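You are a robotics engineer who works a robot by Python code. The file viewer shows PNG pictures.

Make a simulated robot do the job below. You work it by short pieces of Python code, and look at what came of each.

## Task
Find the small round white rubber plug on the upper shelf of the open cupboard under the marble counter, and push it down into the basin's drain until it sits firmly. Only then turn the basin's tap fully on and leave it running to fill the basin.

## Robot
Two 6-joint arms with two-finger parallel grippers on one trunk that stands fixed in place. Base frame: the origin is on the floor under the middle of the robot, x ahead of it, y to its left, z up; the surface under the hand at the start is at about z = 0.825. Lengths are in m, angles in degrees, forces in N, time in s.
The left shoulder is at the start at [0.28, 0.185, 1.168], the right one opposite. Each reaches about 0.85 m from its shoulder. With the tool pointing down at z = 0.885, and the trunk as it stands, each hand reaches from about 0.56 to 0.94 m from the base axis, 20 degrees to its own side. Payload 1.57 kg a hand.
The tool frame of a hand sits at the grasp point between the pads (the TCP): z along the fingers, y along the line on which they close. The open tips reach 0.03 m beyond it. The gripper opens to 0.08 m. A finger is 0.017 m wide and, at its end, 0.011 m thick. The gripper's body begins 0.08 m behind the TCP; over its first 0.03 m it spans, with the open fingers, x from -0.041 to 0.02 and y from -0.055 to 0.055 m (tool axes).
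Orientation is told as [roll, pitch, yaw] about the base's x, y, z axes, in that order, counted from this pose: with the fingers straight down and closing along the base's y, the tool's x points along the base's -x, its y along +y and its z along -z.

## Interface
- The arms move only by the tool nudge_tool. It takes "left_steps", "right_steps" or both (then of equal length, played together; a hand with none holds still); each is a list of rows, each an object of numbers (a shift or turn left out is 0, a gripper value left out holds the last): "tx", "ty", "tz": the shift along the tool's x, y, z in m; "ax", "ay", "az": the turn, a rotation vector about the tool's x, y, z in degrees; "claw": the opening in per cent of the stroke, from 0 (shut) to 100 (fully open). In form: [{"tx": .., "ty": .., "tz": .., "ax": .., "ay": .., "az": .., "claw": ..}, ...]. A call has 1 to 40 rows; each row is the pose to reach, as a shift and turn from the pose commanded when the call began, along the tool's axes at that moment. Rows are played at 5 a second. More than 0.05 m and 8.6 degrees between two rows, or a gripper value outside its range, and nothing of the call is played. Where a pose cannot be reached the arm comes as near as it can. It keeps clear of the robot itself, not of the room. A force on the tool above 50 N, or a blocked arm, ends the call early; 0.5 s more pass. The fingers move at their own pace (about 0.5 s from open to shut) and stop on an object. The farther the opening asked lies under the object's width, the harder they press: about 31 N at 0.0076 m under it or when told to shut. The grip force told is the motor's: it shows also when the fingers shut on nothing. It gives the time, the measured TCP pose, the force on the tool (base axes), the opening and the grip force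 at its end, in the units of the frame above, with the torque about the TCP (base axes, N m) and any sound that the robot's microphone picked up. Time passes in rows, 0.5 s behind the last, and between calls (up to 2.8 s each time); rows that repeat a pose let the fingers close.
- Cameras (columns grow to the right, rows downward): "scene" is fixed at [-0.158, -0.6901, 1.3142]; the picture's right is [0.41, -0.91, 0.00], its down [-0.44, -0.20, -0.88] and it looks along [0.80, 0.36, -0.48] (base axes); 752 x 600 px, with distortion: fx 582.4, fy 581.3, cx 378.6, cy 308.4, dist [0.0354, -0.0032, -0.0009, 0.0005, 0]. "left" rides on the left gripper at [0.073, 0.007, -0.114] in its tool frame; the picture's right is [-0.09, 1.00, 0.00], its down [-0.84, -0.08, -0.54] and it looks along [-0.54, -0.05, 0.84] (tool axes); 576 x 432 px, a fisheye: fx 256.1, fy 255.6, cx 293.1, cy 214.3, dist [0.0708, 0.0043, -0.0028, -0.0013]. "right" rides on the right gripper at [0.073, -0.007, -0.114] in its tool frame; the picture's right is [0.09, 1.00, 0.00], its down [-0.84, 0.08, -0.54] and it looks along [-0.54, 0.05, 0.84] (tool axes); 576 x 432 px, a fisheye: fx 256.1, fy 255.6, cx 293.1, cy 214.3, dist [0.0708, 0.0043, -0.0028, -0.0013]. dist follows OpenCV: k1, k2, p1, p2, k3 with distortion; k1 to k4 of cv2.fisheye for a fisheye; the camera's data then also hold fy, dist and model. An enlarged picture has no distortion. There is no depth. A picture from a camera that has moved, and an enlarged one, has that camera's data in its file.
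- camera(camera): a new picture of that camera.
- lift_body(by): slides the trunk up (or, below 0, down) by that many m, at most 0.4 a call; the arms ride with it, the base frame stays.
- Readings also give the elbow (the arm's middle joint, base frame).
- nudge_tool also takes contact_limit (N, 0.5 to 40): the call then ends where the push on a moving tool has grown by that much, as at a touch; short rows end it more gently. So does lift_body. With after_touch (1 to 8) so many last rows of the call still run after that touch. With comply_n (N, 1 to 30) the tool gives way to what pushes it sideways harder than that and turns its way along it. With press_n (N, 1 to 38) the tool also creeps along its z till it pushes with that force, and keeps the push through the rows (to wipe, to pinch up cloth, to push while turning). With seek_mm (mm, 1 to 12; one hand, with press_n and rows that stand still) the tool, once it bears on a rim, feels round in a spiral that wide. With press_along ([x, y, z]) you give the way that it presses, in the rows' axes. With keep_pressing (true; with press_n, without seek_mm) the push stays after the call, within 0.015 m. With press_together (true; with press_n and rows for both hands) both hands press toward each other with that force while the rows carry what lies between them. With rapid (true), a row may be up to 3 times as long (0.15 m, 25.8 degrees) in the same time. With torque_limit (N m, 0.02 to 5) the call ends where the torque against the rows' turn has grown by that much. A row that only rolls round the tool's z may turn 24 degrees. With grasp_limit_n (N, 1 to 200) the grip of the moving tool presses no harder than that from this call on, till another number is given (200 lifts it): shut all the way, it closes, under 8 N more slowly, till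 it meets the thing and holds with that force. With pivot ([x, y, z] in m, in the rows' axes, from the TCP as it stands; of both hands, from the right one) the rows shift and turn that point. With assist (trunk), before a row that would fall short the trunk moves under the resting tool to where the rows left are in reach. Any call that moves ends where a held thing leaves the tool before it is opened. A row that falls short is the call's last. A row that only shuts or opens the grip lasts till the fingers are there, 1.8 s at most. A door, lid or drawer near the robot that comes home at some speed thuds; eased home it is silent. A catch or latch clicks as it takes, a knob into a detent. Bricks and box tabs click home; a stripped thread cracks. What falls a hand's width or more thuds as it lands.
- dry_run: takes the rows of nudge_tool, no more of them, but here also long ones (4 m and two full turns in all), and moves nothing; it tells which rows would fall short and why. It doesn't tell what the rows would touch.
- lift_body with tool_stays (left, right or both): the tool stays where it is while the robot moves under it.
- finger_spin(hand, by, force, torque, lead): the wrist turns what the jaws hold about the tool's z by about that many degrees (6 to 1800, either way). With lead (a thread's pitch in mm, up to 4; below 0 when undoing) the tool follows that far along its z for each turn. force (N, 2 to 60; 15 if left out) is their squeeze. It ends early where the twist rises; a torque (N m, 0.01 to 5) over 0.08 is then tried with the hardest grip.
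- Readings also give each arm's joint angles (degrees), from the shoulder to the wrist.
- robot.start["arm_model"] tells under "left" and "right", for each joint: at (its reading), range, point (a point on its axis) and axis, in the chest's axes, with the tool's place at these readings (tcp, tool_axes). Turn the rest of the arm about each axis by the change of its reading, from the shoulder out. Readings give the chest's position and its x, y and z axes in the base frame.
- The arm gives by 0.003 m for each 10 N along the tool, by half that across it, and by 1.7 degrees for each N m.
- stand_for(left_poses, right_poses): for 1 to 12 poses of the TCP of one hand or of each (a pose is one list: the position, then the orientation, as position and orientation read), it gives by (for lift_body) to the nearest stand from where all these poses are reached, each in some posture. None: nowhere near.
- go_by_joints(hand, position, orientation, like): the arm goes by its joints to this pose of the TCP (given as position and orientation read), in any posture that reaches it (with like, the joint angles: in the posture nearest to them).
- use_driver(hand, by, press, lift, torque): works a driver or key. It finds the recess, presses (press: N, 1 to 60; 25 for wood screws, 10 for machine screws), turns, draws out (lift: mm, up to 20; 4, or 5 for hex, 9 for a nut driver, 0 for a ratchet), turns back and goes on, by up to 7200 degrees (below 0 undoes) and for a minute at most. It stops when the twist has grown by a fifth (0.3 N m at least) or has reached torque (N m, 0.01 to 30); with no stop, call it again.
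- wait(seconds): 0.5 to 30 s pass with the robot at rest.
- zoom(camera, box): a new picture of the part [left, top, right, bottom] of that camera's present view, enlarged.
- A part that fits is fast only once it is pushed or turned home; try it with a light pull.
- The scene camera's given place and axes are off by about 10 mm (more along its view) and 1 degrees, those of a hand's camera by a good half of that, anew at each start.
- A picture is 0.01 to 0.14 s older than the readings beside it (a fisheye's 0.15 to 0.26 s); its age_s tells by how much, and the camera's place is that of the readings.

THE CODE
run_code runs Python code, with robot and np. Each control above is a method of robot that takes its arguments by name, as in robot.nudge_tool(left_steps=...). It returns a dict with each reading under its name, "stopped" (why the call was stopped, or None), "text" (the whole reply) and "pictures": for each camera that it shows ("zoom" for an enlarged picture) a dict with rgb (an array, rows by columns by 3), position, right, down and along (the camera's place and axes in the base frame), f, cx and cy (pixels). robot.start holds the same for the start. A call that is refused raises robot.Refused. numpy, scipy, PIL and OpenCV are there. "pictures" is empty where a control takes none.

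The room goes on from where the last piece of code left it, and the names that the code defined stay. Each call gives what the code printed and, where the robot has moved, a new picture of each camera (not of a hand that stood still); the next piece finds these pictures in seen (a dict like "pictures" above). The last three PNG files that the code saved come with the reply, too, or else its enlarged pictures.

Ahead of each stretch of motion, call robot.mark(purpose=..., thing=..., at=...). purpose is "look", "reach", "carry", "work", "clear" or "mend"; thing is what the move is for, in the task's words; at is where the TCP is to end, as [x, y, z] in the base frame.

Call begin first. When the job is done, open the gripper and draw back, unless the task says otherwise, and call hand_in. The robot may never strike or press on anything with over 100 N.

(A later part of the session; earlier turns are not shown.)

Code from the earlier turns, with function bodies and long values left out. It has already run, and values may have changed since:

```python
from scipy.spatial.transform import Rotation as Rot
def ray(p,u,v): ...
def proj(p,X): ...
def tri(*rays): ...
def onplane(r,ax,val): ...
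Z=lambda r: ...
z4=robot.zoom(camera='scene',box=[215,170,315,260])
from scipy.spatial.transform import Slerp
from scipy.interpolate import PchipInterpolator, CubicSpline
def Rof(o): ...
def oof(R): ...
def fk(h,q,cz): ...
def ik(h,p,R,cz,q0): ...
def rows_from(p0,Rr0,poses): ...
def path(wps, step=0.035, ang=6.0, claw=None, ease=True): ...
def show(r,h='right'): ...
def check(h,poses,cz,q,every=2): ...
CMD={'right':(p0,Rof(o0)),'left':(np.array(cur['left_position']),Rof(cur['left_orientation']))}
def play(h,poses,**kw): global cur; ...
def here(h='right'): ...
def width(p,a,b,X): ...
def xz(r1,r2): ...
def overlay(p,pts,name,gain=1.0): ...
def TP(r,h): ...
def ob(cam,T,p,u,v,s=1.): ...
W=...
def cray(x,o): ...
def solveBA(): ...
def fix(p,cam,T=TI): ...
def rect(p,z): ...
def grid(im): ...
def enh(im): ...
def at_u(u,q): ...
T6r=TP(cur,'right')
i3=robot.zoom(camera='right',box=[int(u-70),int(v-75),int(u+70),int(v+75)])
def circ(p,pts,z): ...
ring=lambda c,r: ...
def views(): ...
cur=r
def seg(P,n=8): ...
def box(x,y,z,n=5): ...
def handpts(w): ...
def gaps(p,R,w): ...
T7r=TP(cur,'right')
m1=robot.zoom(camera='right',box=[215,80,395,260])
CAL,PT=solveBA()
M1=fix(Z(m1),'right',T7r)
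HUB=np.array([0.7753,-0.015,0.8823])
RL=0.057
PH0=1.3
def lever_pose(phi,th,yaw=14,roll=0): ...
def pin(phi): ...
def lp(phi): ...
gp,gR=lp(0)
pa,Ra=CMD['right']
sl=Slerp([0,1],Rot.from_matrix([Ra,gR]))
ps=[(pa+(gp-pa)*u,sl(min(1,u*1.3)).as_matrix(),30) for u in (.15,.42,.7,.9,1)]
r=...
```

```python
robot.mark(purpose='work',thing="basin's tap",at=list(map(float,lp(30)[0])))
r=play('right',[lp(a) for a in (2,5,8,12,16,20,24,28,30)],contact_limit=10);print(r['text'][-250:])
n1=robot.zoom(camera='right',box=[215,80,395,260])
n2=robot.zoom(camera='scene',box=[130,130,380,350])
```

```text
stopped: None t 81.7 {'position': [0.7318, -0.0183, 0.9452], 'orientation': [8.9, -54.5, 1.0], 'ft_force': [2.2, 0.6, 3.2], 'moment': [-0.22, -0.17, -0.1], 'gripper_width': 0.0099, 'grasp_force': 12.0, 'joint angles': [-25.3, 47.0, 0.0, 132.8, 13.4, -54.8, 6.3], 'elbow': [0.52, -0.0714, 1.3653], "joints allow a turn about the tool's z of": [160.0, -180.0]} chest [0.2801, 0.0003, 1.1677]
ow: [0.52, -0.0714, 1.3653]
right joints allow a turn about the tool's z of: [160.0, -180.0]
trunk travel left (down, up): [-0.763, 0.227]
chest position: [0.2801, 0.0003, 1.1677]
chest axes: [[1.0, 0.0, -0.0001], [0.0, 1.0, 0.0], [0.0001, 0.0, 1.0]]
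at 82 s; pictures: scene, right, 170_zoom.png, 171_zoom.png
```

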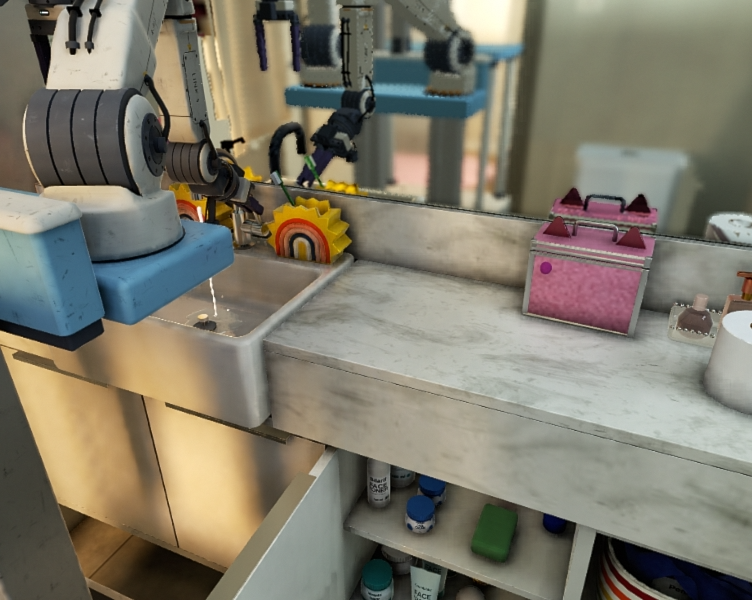

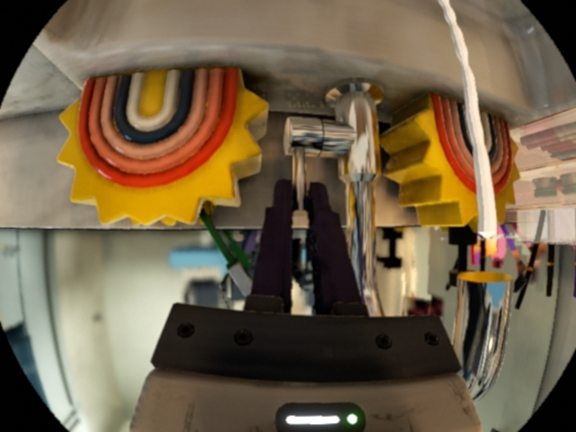

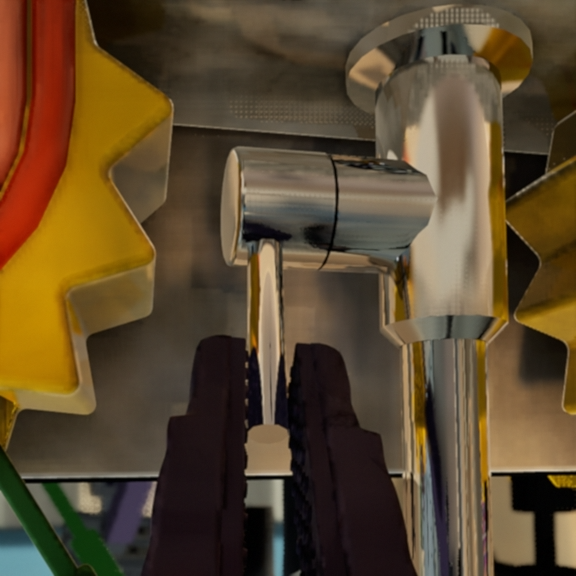

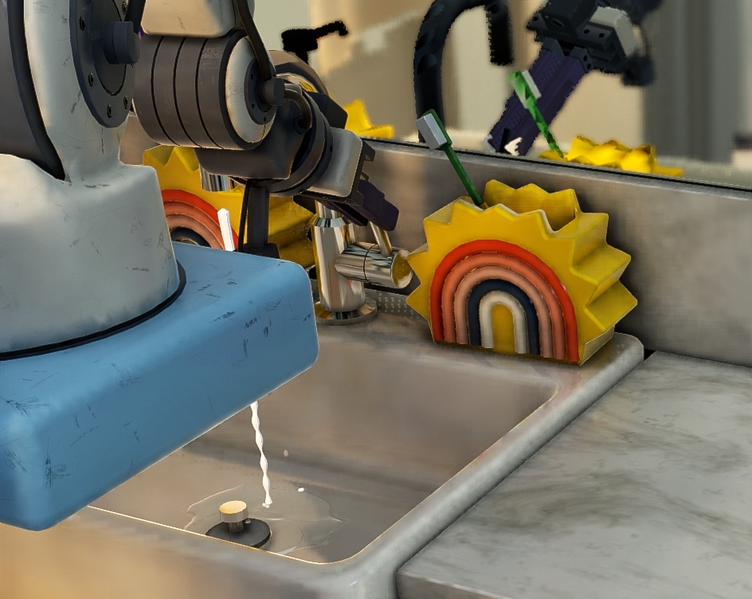

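```python
robot.mark(purpose='work',thing="basin's tap",at=list(map(float,lp(90)[0])))
r=play('right',[lp(a) for a in np.arange(33,98,3.5)],contact_limit=7);print(r['text'][-250:])
def ang():
    p,R=TP(cur,'right');g=p+0.019*R[:,2]-HUB;a=np.arctan2(-g[0],g[2]);F=np.array(cur['right_ft_force'])
    print('angle',np.degrees(a)-PH0,'radius',np.hypot(g[0],g[2]),'F against',F@[np.cos(a),0,np.sin(a)],'F radial',F@[-np.sin(a),0,np.cos(a)]);return np.degrees(a)-PH0
ang()
n1=robot.zoom(camera='right',box=[215,80,395,260])
n2=robot.zoom(camera='scene',box=[130,130,380,350])
```

```text
stopped: stopped in row 8 (right hand): the force on the tool changed by as much as was asked; the commanded pose now lies on the row's line, as far along as the tool got t 83.8 {'position': [0.7143, -0.0193, 0.9314], 'orientation': [9.9, -58.7, -0.7], 'ft_force': [-2.5, 1.0, -0.9], 'moment': [-0.17, 0.13, -0.17], 'gripper_width': 0.0102, 'grasp_force': 12.8, 'joint angles': [-28.1, 52.3, 0.0, 135.5, 16.1, -66.7, 8.5], 'elbow': [0.5262, -0.0536, 1.3401], "joints allow a turn about the tool's z of": [160.0, -180.0]} chest [0.28, 0.0005, 1.1675]
5, 1.1675]
chest axes: [[1.0, 0.0001, 0.0], [-0.0001, 1.0, -0.0001], [0.0, 0.0001, 1.0]]
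stopped in row 8 (right hand): the force on the tool changed by as much as was asked; the commanded pose now lies on the row's line, as far along as the tool got
angle 47.493264573366474 radius 0.05977146519360046 F against -2.3240484890445225 F radial 1.2879435626493385
at 84 s; pictures: scene, right, 174_zoom.png, 175_zoom.png
```

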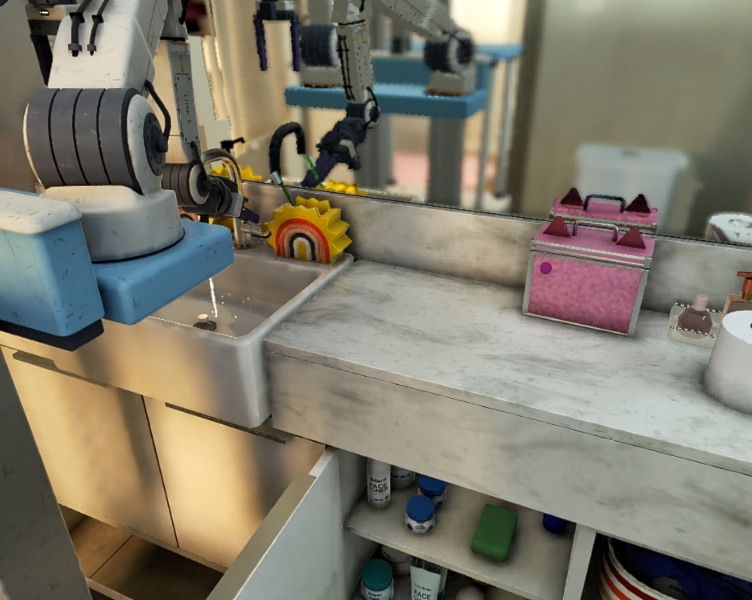

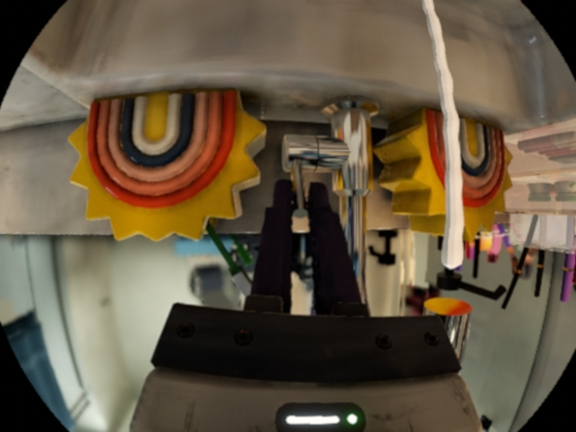

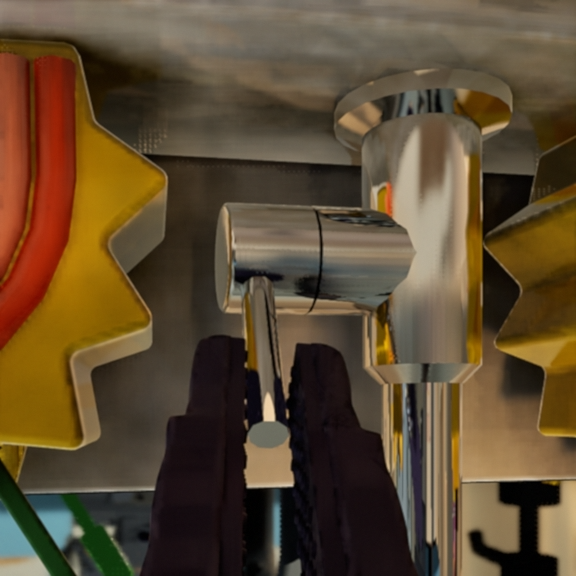

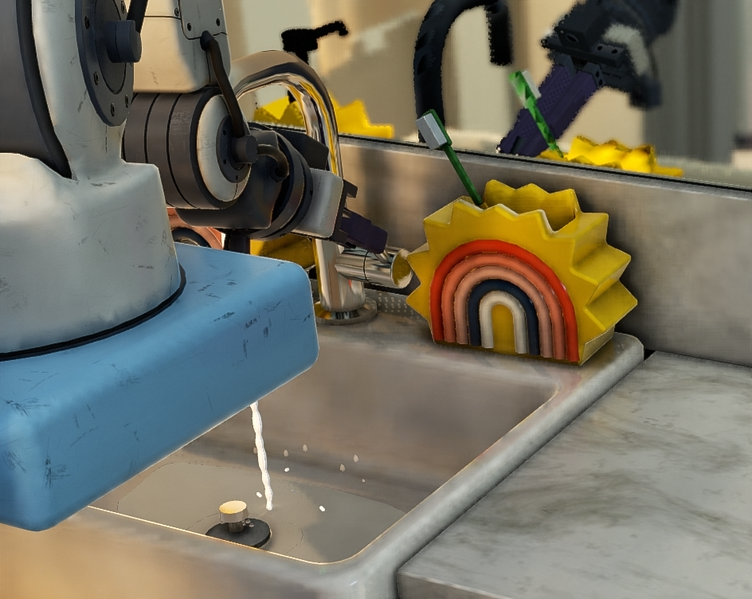

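```python
pa,Ra=CMD['right'];a=np.radians(48);tg=np.array([-np.cos(a),0,-np.sin(a)])
robot.mark(purpose='work',thing="basin's tap",at=list(map(float,pa+tg*.004)))
r=play('right',[(pa+tg*d,Ra) for d in (.0015,.003,.004,.005,.005,.005)],contact_limit=18);ang()
T8r=TP(cur,'right')
n1=robot.zoom(camera='right',box=[215,80,395,260])
n2=robot.zoom(camera='scene',box=[130,130,380,350])
```

```text
stopped: None t 85.2 {'position': [0.7145, -0.0175, 0.9296], 'orientation': [11.2, -59.9, -2.1], 'ft_force': [-0.2, -1.5, 3.5], 'mean force': [0.87, -0.02, 4.0], 'moment': [-0.21, -0.23, -0.19], 'gripper_width': 0.0103, 'grasp_force': 13.3, 'joint angles': [-28.5, 53.7, 0.0, 135.6, 16.4, -69.5, 9.4], 'elbow': [0.5312, -0.0471, 1.3313], "joints allow a turn about the tool's z of": [160.0, -180.0]} chest [0.28, 0.0003, 1.1677]
angle 48.27235146958901 radius 0.05852507517835506 F against 2.5345916599069587 F radial 2.4219506843720184
at 85 s; pictures: scene, 178_zoom.png, 179_zoom.png
```

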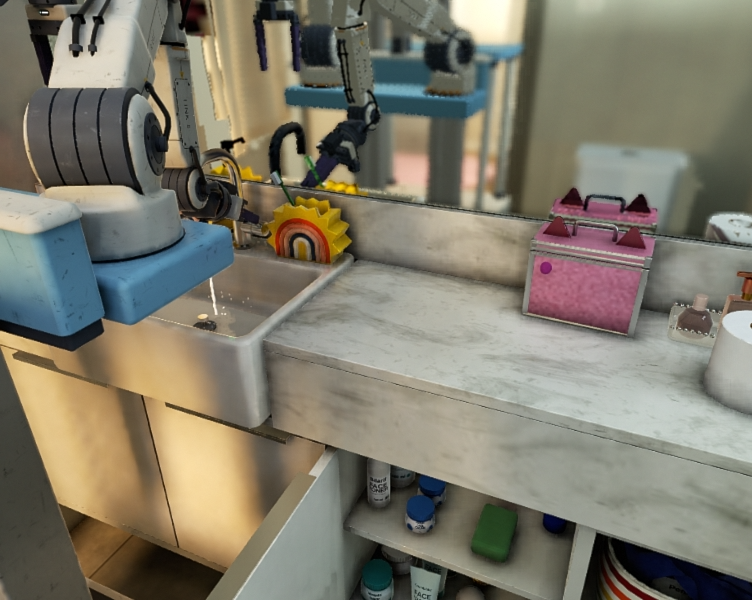

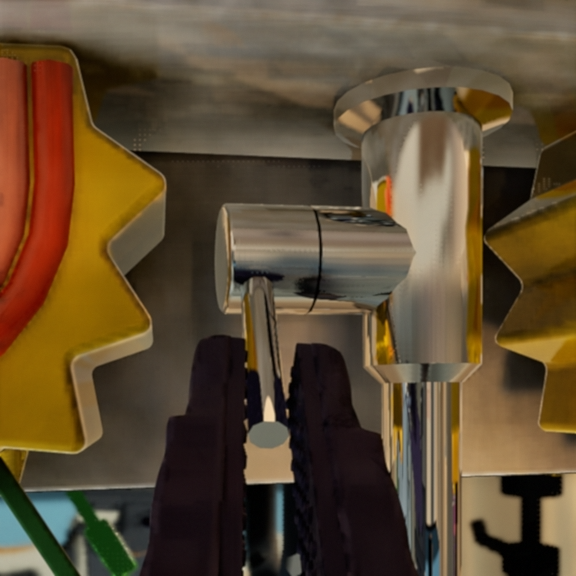

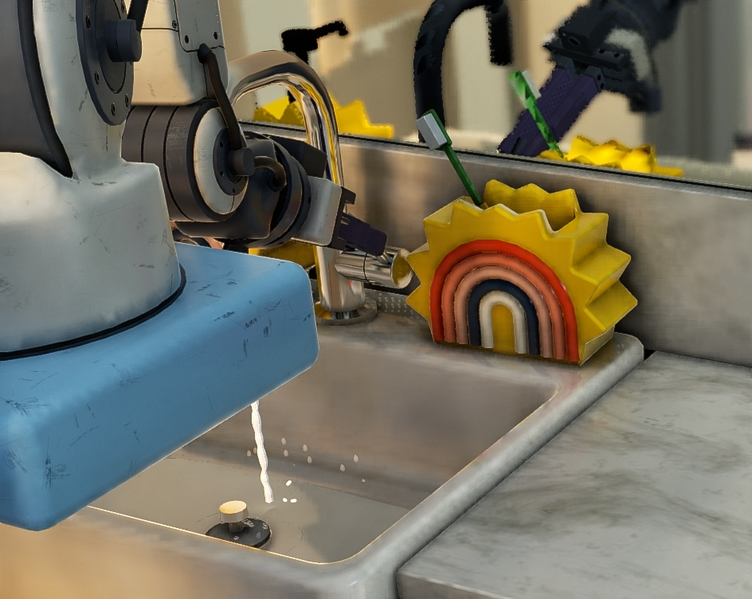

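```python
def hubtq():
    p,R=TP(cur,'right');F=np.array(cur.get('right_mean force',cur['right_ft_force']));print('hub torque',(np.cross(p-HUB,F)+np.array(cur['right_moment']))[1])
robot.mark(purpose='work',thing="basin's tap",at=list(map(float,lp(90)[0])))
r=play('right',[(*lp(a),0) for a in np.arange(54,98,3.5)],contact_limit=8,grasp_limit_n=6);ang();hubtq()
n1=robot.zoom(camera='right',box=[215,100,395,280])
n2=robot.zoom(camera='scene',box=[130,130,380,350])
```

```text
stopped: stopped in row 7 (right hand): the force on the tool changed by as much as was asked; the commanded pose now lies on the row's line, as far along as the tool got t 87.2 {'position': [0.7056, -0.0176, 0.9137], 'orientation': [14.4, -62.8, -5.3], 'ft_force': [-3.6, 1.4, -1.2], 'moment': [-0.08, 0.11, -0.12], 'gripper_width': 0.0105, 'grasp_force': 7.5, 'joint angles': [-29.7, 59.4, 0.0, 135.1, 17.4, -77.5, 12.1], 'elbow': [0.5409, -0.0345, 1.304], "joints allow a turn about the tool's z of": [160.0, -180.0]} chest [0.28, 0.0004, 1.1676]
angle 65.23828613617421 radius 0.057739013036705 F against -2.534081843946388 F radial 2.8246113375438533
hub torque -0.08667999999999991
at 87 s; pictures: scene, right, 182_zoom.png, 183_zoom.png
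```

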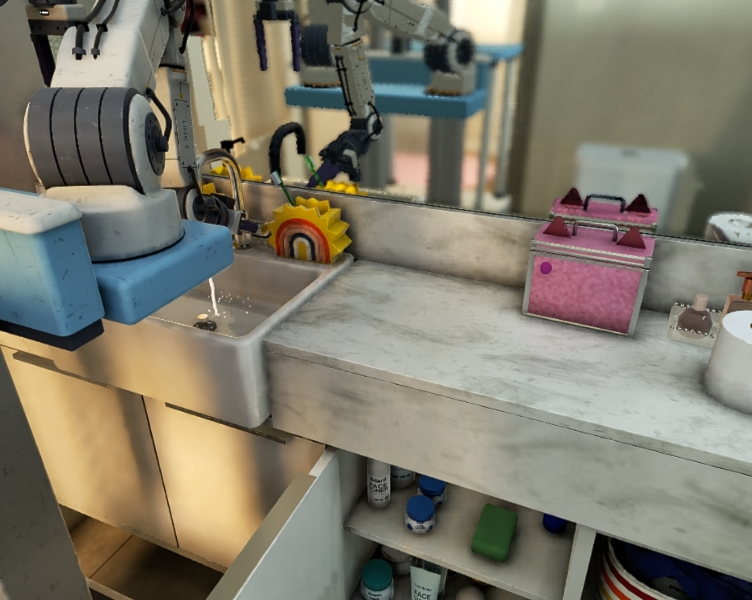

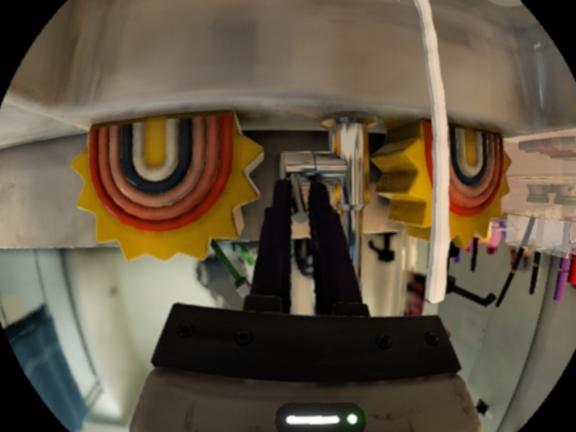

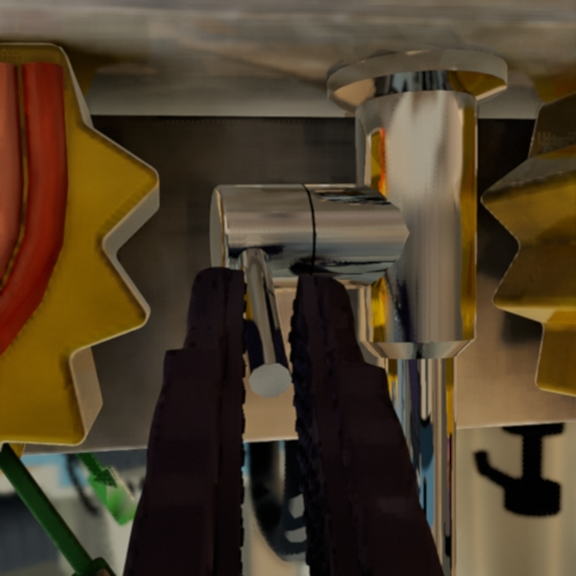

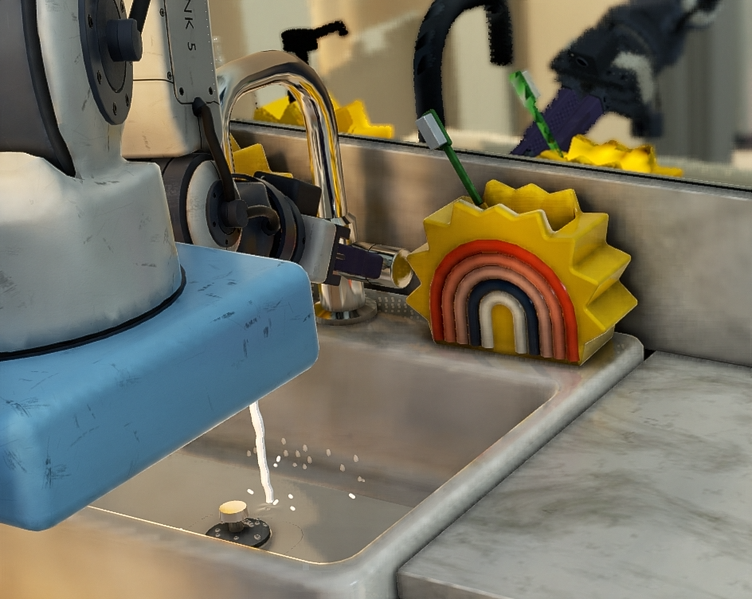

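```python
def about(p,R,da,k=1.):
    Q=Rot.from_euler('y',-da,degrees=True).as_matrix();Rn=Rot.from_euler('y',-da*k,degrees=True).as_matrix()@R
    g=HUB+Q@(p+0.019*R[:,2]-HUB);return g-0.019*Rn[:,2],Rn
pa,Ra=CMD['right']
ps=[about(pa,Ra,d) for d in (2,5,8,10,10,10)]
check('right',ps,1.1676,cur['right_joint angles'],every=9)
r=play('right',ps,contact_limit=14);ang();hubtq()
n1=robot.zoom(camera='right',box=[215,100,395,280])
n2=robot.zoom(camera='scene',box=[130,130,380,350])
```

```text
0 [ 0.705 -0.018  0.911] [-30.  61.   0. 135.  18. -81.  12.] 0.0 elb [ 0.543 -0.032  1.294] wr [ 0.503 -0.055  1.004]
5 [ 0.701 -0.018  0.901] [-32.  70.   0. 132.  21. -94.  13.] 0.0 elb [ 0.551 -0.016  1.249] wr [ 0.489 -0.055  0.965]
stopped: None t 88.6 {'position': [0.7027, -0.0172, 0.9011], 'orientation': [19.7, -73.4, -10.7], 'ft_force': [-3.4, -0.3, 3.5], 'mean force': [-2.93, 0.72, 2.71], 'moment': [-0.03, -0.03, -0.16], 'gripper_width': 0.0105, 'grasp_force': 7.5, 'joint angles': [-32.0, 70.2, 0.0, 131.6, 21.3, -94.7, 13.8], 'elbow': [0.5517, -0.0154, 1.2456], "joints allow a turn about the tool's z of": [150.0, -180.0]} chest [0.2799, 0.0003, 1.1677]
angle 74.6163273368966 radius 0.056257504202214044 F against 2.567443579176258 F radial 4.149485928129725
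hub torque 0.1116619999999999
at 89 s; pictures: scene, right, 186_zoom.png, 187_zoom.png
```

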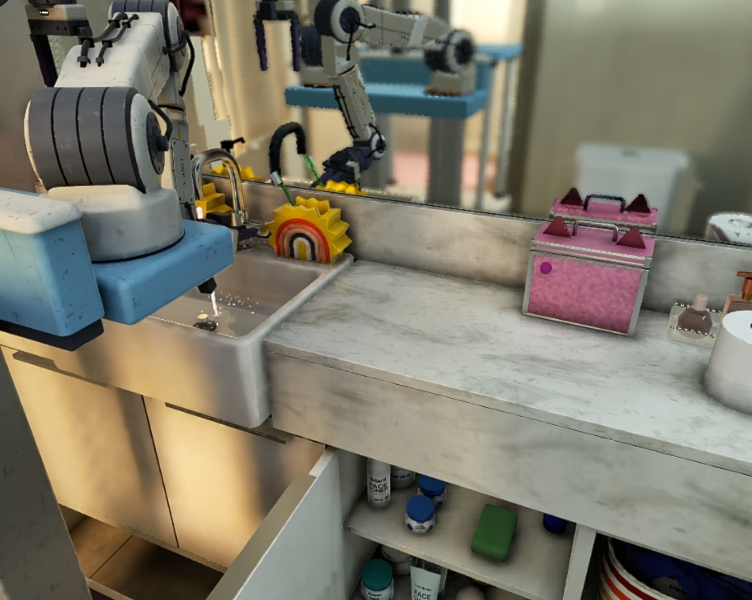

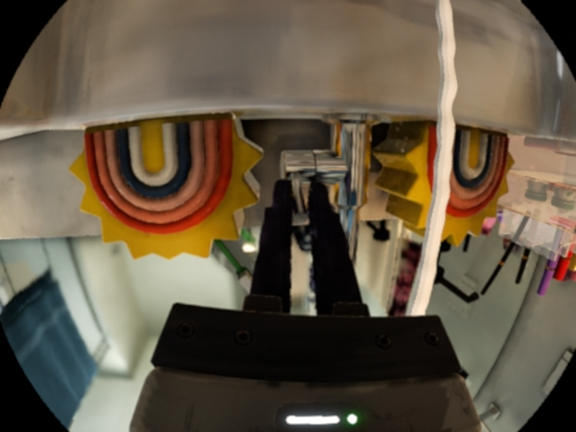

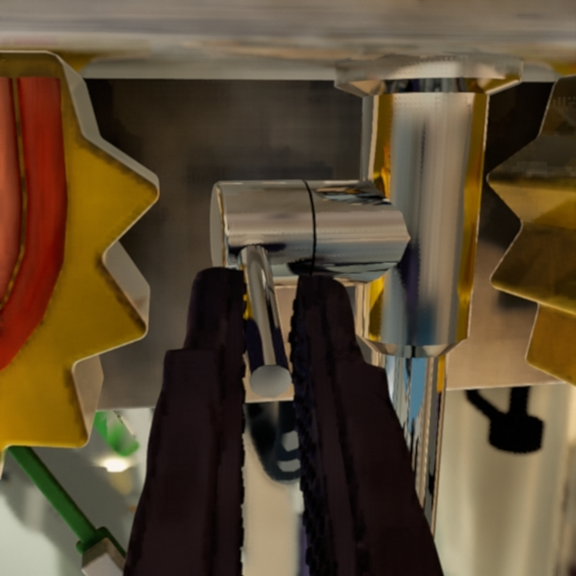

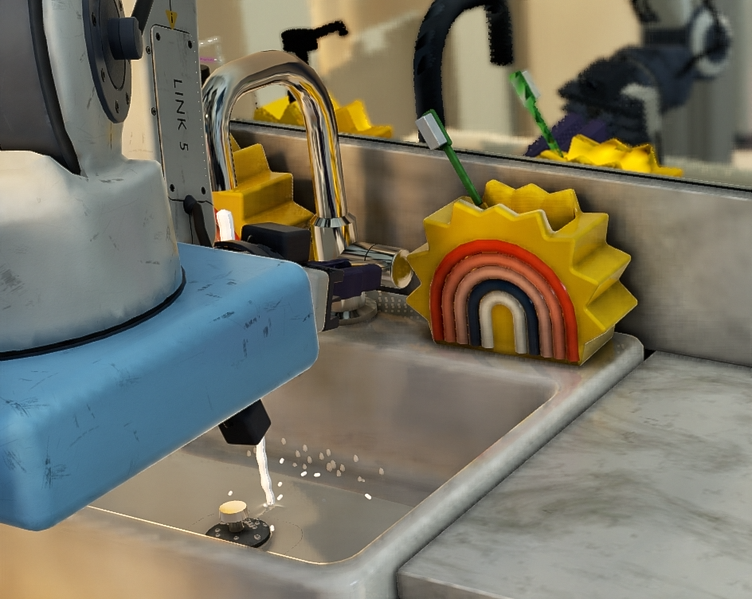

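```python
pa,Ra=CMD['right'];pa=pa+[-0.001,0,0.0003]
ps=[about(pa,Ra,d,.4) for d in (2,5,8,11,14,16,18,18,18)]
check('right',ps,1.1676,cur['right_joint angles'],every=9)
r=play('right',ps,contact_limit=14);ang();hubtq()
n1=robot.zoom(camera='right',box=[215,100,395,280])
n2=robot.zoom(camera='scene',box=[215,190,295,254])
```

```text
0 [ 0.7   -0.018  0.899] [-32.  71.   0. 132.  21. -95.  13.] 0.0 elb [ 0.552 -0.014  1.243] wr [ 0.486 -0.055  0.96 ]
8 [ 0.698 -0.018  0.881] [ -33.   79.    0.  126.   24. -104.   14.] 0.0 elb [ 0.555 -0.006  1.197] wr [ 0.479 -0.055  0.917]
stopped: stopped in row 6 (right hand): the held thing left the tool; the commanded pose is now the measured one t 90.0 {'position': [0.7002, -0.0157, 0.8851], 'orientation': [25.6, -78.6, -16.4], 'ft_force': [-0.4, 0.7, -0.2], 'moment': [0.0, -0.03, 0.02], 'gripper_width': 0.0, 'grasp_force': 0.1, 'joint angles': [-32.8, 77.3, 0.0, 126.9, 23.2, -101.9, 14.5], 'elbow': [0.5586, -0.0076, 1.2052], "joints allow a turn about the tool's z of": [150.0, -180.0]} chest [0.2802, 0.0004, 1.1676]
angle 89.29329488506066 radius 0.05667174517778677 F against -0.19584737194695118 F radial 0.4020495080229207
hub torque -0.04614
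at 90 s; pictures: scene, right, 190_zoom.png, 191_zoom.png
```

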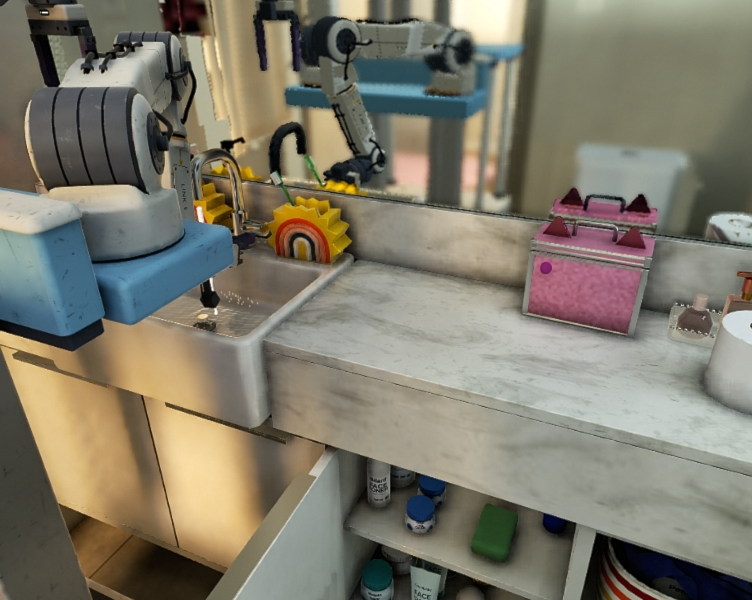

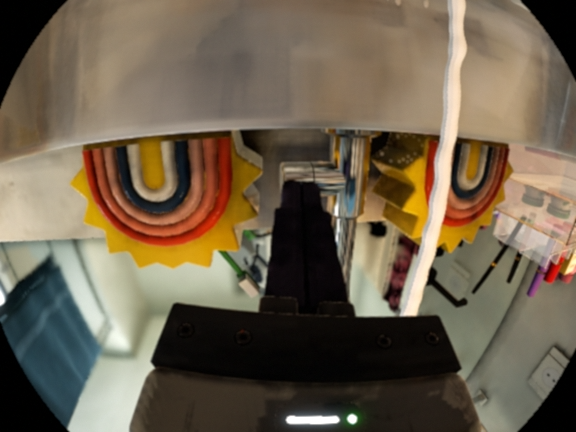

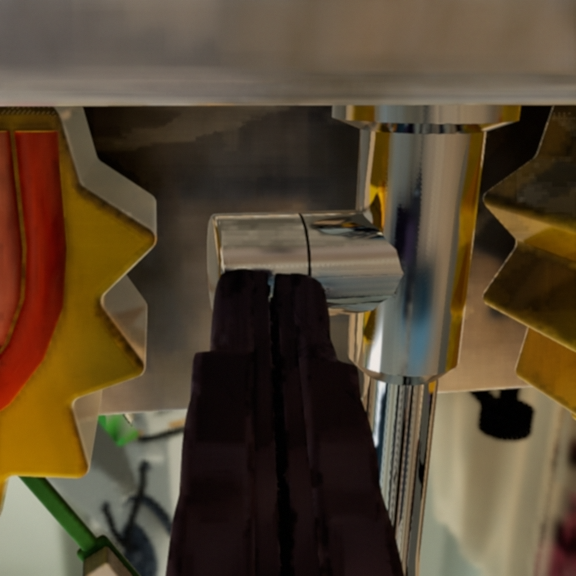

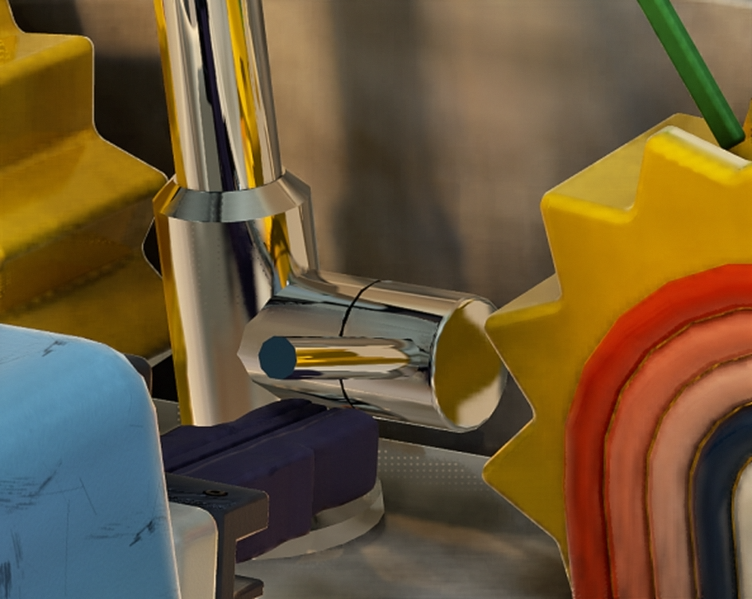

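```python
def lever_angle(z,uv):
    p=onplane(ray(fix(Z(z),'scene'),*uv),1,-0.016);g=p-HUB;print(p,'angle',np.degrees(np.arctan2(-g[0],g[2])),'r',np.hypot(g[0],g[2]));return p
lever_angle(z4,(348,177));tip=lever_angle(n2,(277,357))
```

```text
[ 0.7743 -0.016   0.9498] angle 0.8750685271978179 r 0.06752236585450913
[ 0.711  -0.016   0.9058] angle 69.88978199889736 r 0.06843815541177382
at 90 s; pictures: none, as the robot has not moved
```

```python
a=np.radians(69.9);rad=np.array([-np.sin(a),0,np.cos(a)]);nrm=np.array([np.cos(a),0,np.sin(a)])
OP=[0,-55,12];RP=Rof(OP)
cp=HUB+0.058*rad+0.0043*nrm
pc=cp-RP@np.array([0.008,0,0.03]);hov=pc+0.007*nrm;print(pc,hov)
pa,Ra=CMD['right']
fpp=PchipInterpolator([0,.3,.55,.8,1],np.array([pa,[0.668,-0.018,0.889],[0.664,-0.019,0.922],[0.68,-0.019,0.943],hov]))
sl=Slerp([0,1],Rot.from_matrix([Ra,RP]))
ps=[(fpp(u),sl(np.clip((u-.1)/.75,0,1)).as_matrix(),0) for u in (.06,.17,.3,.42,.55,.68,.8,.9,.97,1)]
pinpts=np.array([HUB+s*rad for s in np.linspace(.014,.068,20)])
q=np.array(cur['right_joint angles'])
for e in ps:
    q,err=ik('right',e[0],e[1],1.1676,q);X=e[0]+box((-.0085,.0085),(-.011,.011),(-.03,.03),11)@e[1].T
    print(np.round(e[0],3),np.round(q),round(err,4),gaps(e[0],e[1],0),'pin',round(np.linalg.norm(X[:,None]-pinpts[None],axis=2).min()-.0043,4))
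print(robot.dry_run(right_steps=rows_from(*CMD['right'],ps))['text'])
```

```text
[ 0.7028 -0.0192  0.93  ] [ 0.7052 -0.0192  0.9366]
[ 0.691 -0.016  0.885] [ -34.   78.    0.  128.   25. -103.   16.] 0.0 {'spout': 0.052, 'brush': 0.093, 'sun': 0.032, 'left': 0.185} pin 0.0086
[ 0.677 -0.017  0.886] [ -36.   77.    0.  131.   26. -103.   17.] 0.0 {'spout': 0.06, 'brush': 0.101, 'sun': 0.044, 'left': 0.18} pin 0.0134
[ 0.668 -0.018  0.889] [-36.  73.   0. 135.  25. -99.  16.] 0.0 {'spout': 0.062, 'brush': 0.107, 'sun': 0.052, 'left': 0.171} pin 0.017
[ 0.665 -0.019  0.902] [-35.  68.   0. 139.  23. -93.  14.] 0.0 {'spout': 0.058, 'brush': 0.105, 'sun': 0.055, 'left': 0.154} pin 0.0121
[ 0.664 -0.019  0.922] [-35.  60.   0. 142.  21. -86.  11.] 0.0 {'spout': 0.048, 'brush': 0.099, 'sun': 0.058, 'left': 0.132} pin 0.0155
[ 0.67  -0.019  0.936] [-33.  53.   0. 143.  19. -76.   7.] 0.0 {'spout': 0.039, 'brush': 0.091, 'sun': 0.056, 'left': 0.115} pin 0.017
[ 0.68  -0.019  0.943] [-31.  48.   0. 142.  17. -67.   4.] 0.0 {'spout': 0.035, 'brush': 0.081, 'sun': 0.049, 'left': 0.104} pin 0.0134
[ 0.691 -0.019  0.942] [-29.  47.   0. 140.  16. -62.   2.] 0.0 {'spout': 0.025, 'brush': 0.074, 'sun': 0.04, 'left': 0.101} pin 0.0078
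[ 0.701 -0.019  0.939] [-28.  48.   0. 138.  15. -61.   2.] 0.0 {'spout': 0.019, 'brush': 0.068, 'sun': 0.033, 'left': 0.101} pin 0.0071
[ 0.705 -0.019  0.937] [-28.  48.   0. 137.  15. -60.   2.] 0.0 {'spout': 0.017, 'brush': 0.066, 'sun': 0.029, 'left': 0.102} pin 0.0066
every row is in reach
at 90 s; pictures: scene
```

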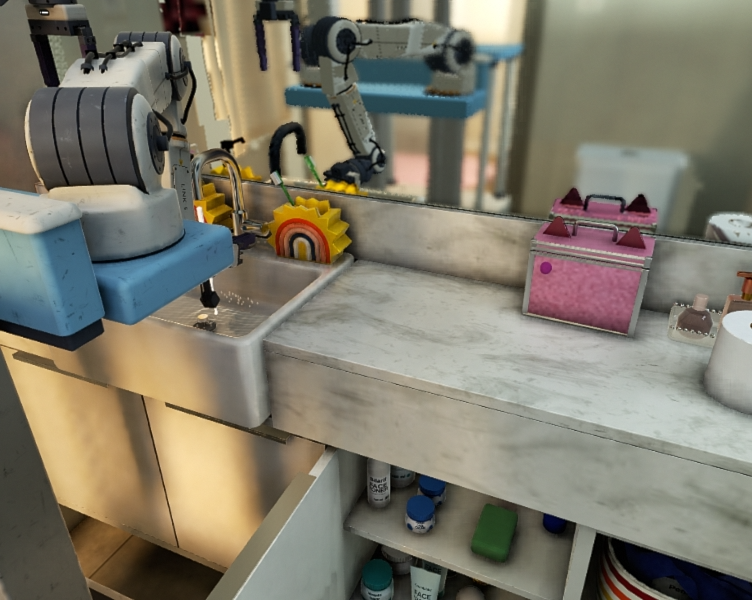

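```python
robot.mark(purpose='mend',thing="basin's tap",at=list(map(float,pc)))
r=play('right',ps,grasp_limit_n=200)
n1=robot.zoom(camera='right',box=[235,110,365,240])
n2=robot.zoom(camera='scene',box=[215,190,295,254])
```

```text
stopped: None t 92.8 {'position': [0.7065, -0.0207, 0.9369], 'orientation': [0.0, -55.1, 11.9], 'ft_force': [0.5, -0.6, 0.6], 'moment': [-0.01, 0.01, 0.02], 'gripper_width': 0.0, 'grasp_force': 0.0, 'joint angles': [-27.1, 48.5, 0.0, 137.1, 14.3, -60.7, 1.7], 'elbow': [0.5206, -0.0627, 1.3589], "joints allow a turn about the tool's z of": [170.0, -170.0]} chest [0.2801, 0.0003, 1.1676]
at 93 s; pictures: scene, right, 196_zoom.png, 197_zoom.png
```

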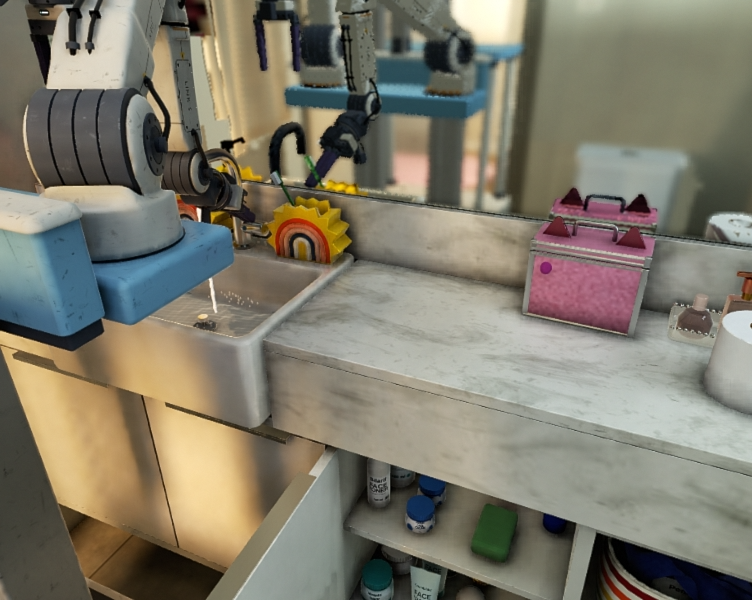

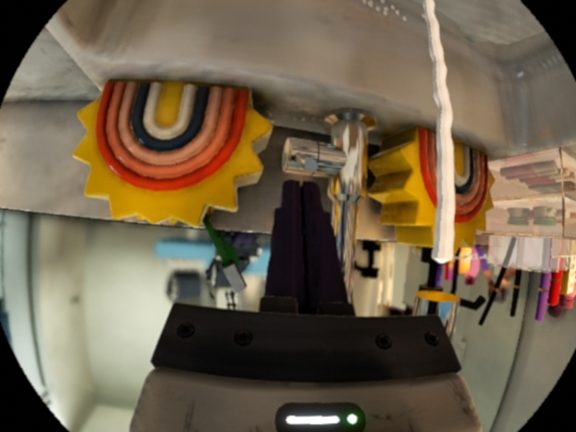

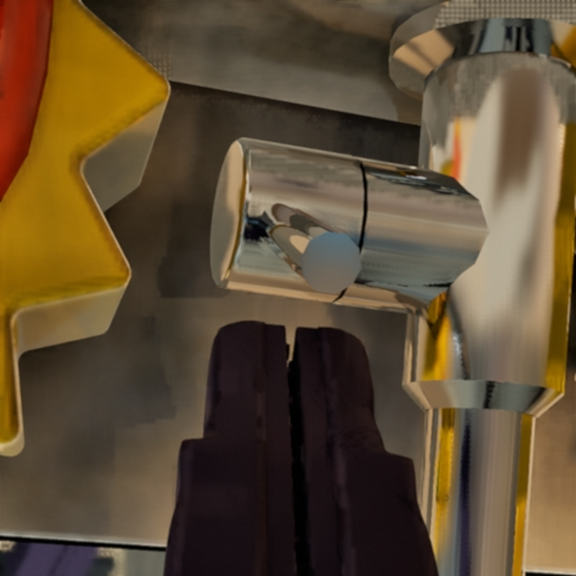

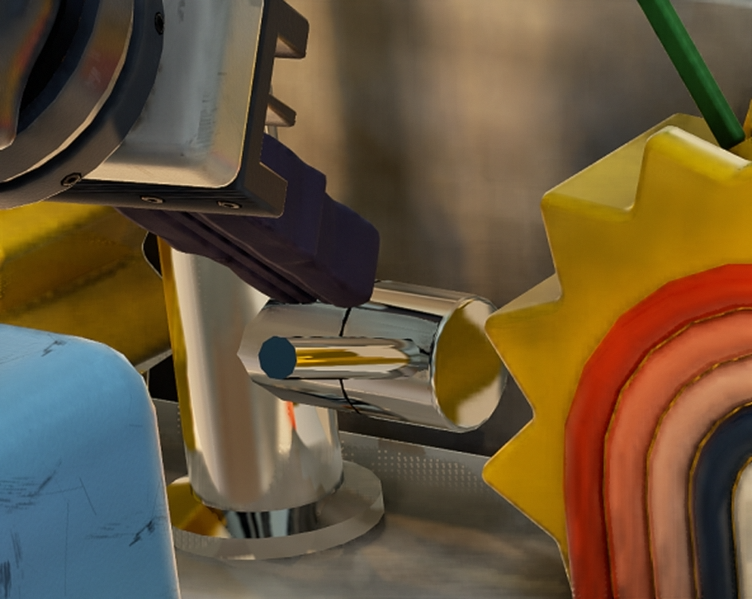

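```python
robot.mark(purpose='work',thing="basin's tap",at=list(map(float,pc)))
def pp(deg):
    a=np.radians(deg);return HUB+0.058*np.array([-np.sin(a),0,np.cos(a)])+0.0043*np.array([np.cos(a),0,np.sin(a)])+[0,0.0017,0]-RP@np.array([0.008,0,0.03])
r=play('right',[(pp(d),RP) for d in np.r_[66,68.5,np.arange(70,96,1.5)]],contact_limit=9)
n1=robot.zoom(camera='right',box=[235,110,365,240])
n2=robot.zoom(camera='scene',box=[215,190,295,254])
```

```text
stopped: stopped in row 8 (right hand): the force on the tool changed by as much as was asked; the commanded pose now lies on the row's line, as far along as the tool got t 94.8 {'position': [0.7036, -0.0195, 0.9295], 'orientation': [-0.2, -55.7, 11.7], 'ft_force': [1.7, -0.7, 1.3], 'moment': [0.02, -0.01, -0.02], 'gripper_width': 0.0, 'grasp_force': 0.1, 'joint angles': [-28.1, 50.2, 0.0, 137.0, 15.3, -62.7, 2.2], 'elbow': [0.5227, -0.0566, 1.3497], "joints allow a turn about the tool's z of": [170.0, -170.0]} chest [0.2801, 0.0003, 1.1675]
at 95 s; pictures: scene, right, 200_zoom.png, 201_zoom.png
```

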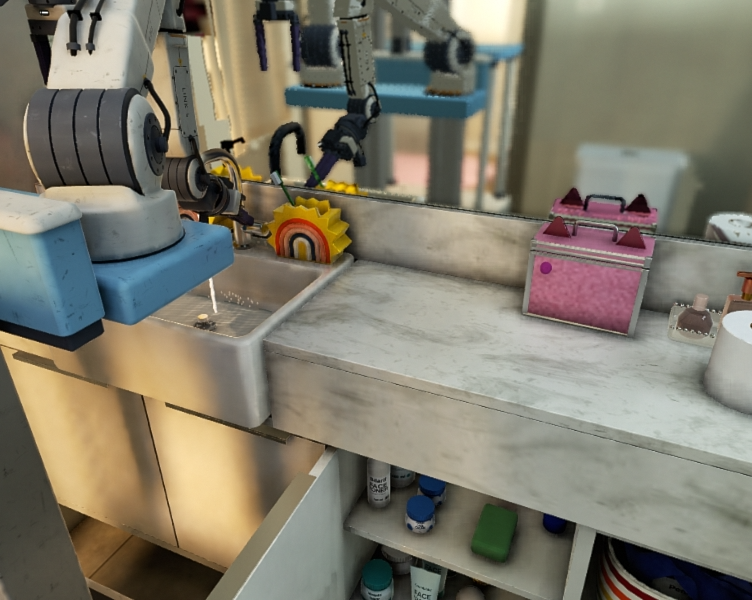

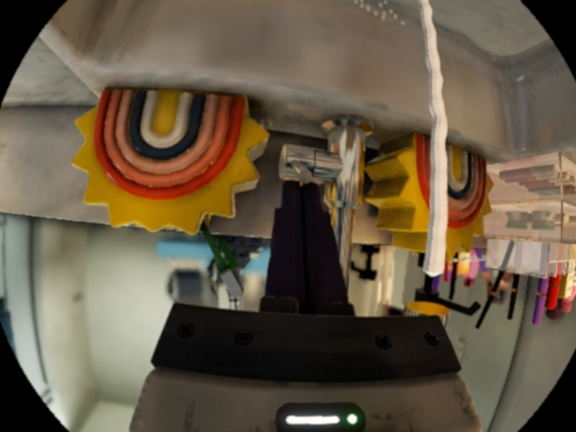

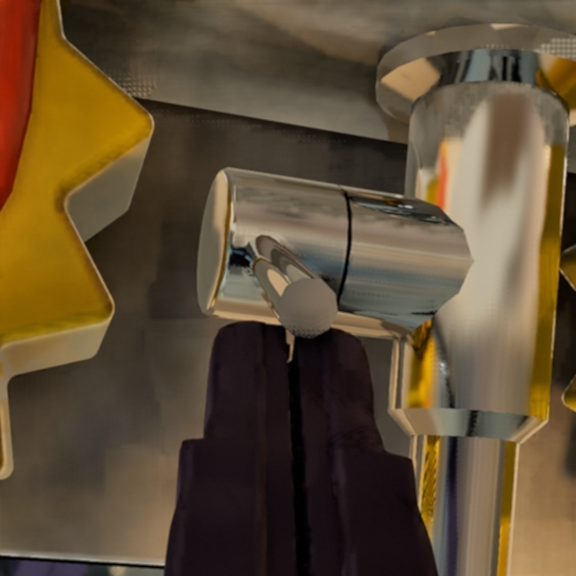

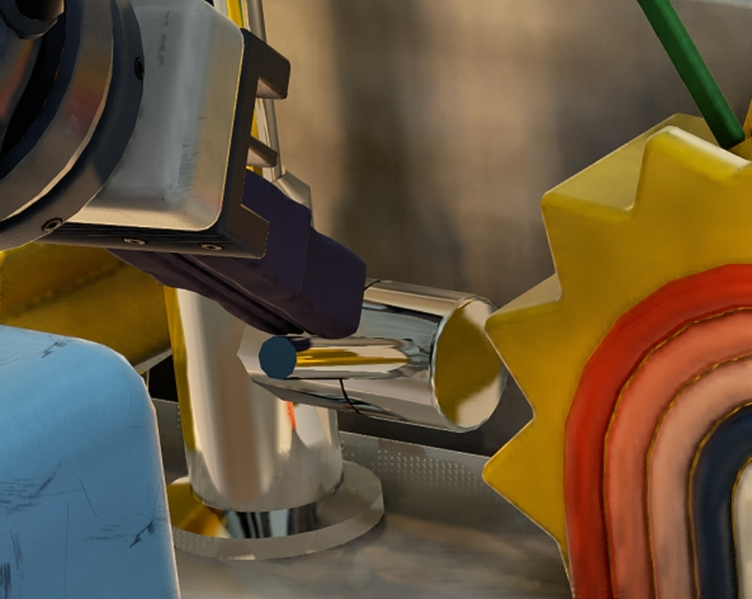

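```python
pa,oa=here()
end=[0.61,-0.25,0.975]
ps=path([(pa,oa),(pa+[-0.002,-0.003,0.024],[0,-51,12]),([0.655,-0.09,0.968],[0,-33,8]),(end,[0,-22,-8])],step=.03)
ps=[(e[0],e[1],0 if i<5 else min(100,(i-4)*17)) for i,e in enumerate(ps)]
q=np.array(cur['right_joint angles']);ok=True
for e in ps:
    q,err=ik('right',e[0],e[1],1.1676,q);g=gaps(e[0],e[1],e[2]*.0004);X=e[0]+box((-.0085,.0085),(-.011-e[2]*.0004,.011+e[2]*.0004),(-.03,.03),11)@e[1].T
    print(np.round(e[0],3),np.round(q),round(err,4),g,e[2],round(np.linalg.norm(X[:,None]-pinpts[None],axis=2).min()-.0043,4));ok&=err<1e-3 and min(g.values())>0.01
t=robot.dry_run(right_steps=rows_from(*CMD['right'],ps))['text'];print(t)
if ok and 'every row' in t:
    robot.mark(purpose='clear',thing="basin's tap",at=end)
    r=play('right',ps)
    o1=robot.zoom(camera='scene',box=[130,130,380,350])
    o2=robot.zoom(camera='left',box=[222,110,272,160])
    o3=robot.zoom(camera='scene',box=[330,420,610,600])
```

```text
[ 0.703 -0.02   0.941] [-28.  47.   0. 138.  15. -58.   1.] 0.0 {'spout': 0.018, 'brush': 0.065, 'sun': 0.031, 'left': 0.099} 0 0.0097
[ 0.701 -0.024  0.955] [-27.  41.   0. 138.  15. -49.  -0.] 0.0 {'spout': 0.022, 'brush': 0.06, 'sun': 0.035, 'left': 0.095} 0 0.0199
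[ 0.689 -0.039  0.962] [-24.  36.   0. 139.  14. -39.  -2.] 0.0 {'spout': 0.038, 'brush': 0.063, 'sun': 0.038, 'left': 0.103} 0 0.0275
[ 0.671 -0.062  0.965] [-21.  32.   0. 141.  14. -31.  -3.] 0.0 {'spout': 0.061, 'brush': 0.077, 'sun': 0.053, 'left': 0.12} 0 0.0502
[ 0.656 -0.087  0.968] [-18.  29.   0. 143.  12. -25.  -3.] 0.0 {'spout': 0.085, 'brush': 0.096, 'sun': 0.07, 'left': 0.14} 0 0.0748
[ 0.646 -0.111  0.97 ] [-14.  27.   0. 144.  10. -21.  -3.] 0.0 {'spout': 0.107, 'brush': 0.109, 'sun': 0.081, 'left': 0.16} 17 0.0935
[ 0.637 -0.136  0.971] [-10.  25.   0. 145.   8. -18.  -3.] 0.0 {'spout': 0.131, 'brush': 0.123, 'sun': 0.094, 'left': 0.181} 34 0.1134
[ 0.628 -0.162  0.973] [ -5.  23.   0. 146.   5. -15.  -2.] 0.0 {'spout': 0.156, 'brush': 0.136, 'sun': 0.104, 'left': 0.204} 51 0.1342
[ 0.621 -0.189  0.974] [  0.  22.   0. 146.   1. -12.  -1.] 0.0 {'spout': 0.177, 'brush': 0.15, 'sun': 0.114, 'left': 0.228} 68 0.1555
[ 0.615 -0.218  0.975] [  6.  22.   0. 146.  -3. -10.   2.] 0.0 {'spout': 0.2, 'brush': 0.164, 'sun': 0.126, 'left': 0.253} 85 0.1774
[ 0.611 -0.239  0.975] [ 10.  22.   0. 146.  -7. -10.   4.] 0.0 {'spout': 0.216, 'brush': 0.173, 'sun': 0.135, 'left': 0.27} 100 0.1921
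[ 0.61  -0.25   0.975] [ 12.  22.   0. 146.  -9.  -9.   5.] 0.0 {'spout': 0.227, 'brush': 0.18, 'sun': 0.141, 'left': 0.279} 100 0.2024
every row is in reach
stopped: None t 97.8 {'position': [0.612, -0.2494, 0.9749], 'orientation': [-0.1, -20.9, -7.6], 'ft_force': [-0.3, -0.3, -0.4], 'moment': [0.01, 0.01, 0.0], 'gripper_width': 0.0801, 'grasp_force': 0.1, 'joint angles': [11.8, 21.6, 0.0, 144.7, -11.6, -7.4, 7.5], 'elbow': [0.4308, -0.2179, 1.4582], "joints allow a turn about the tool's z of": [170.0, -180.0]} chest [0.2801, 0.0003, 1.1676]
at 98 s; pictures: scene, right, 205_zoom.png, 206_zoom.png, 207_zoom.png
```

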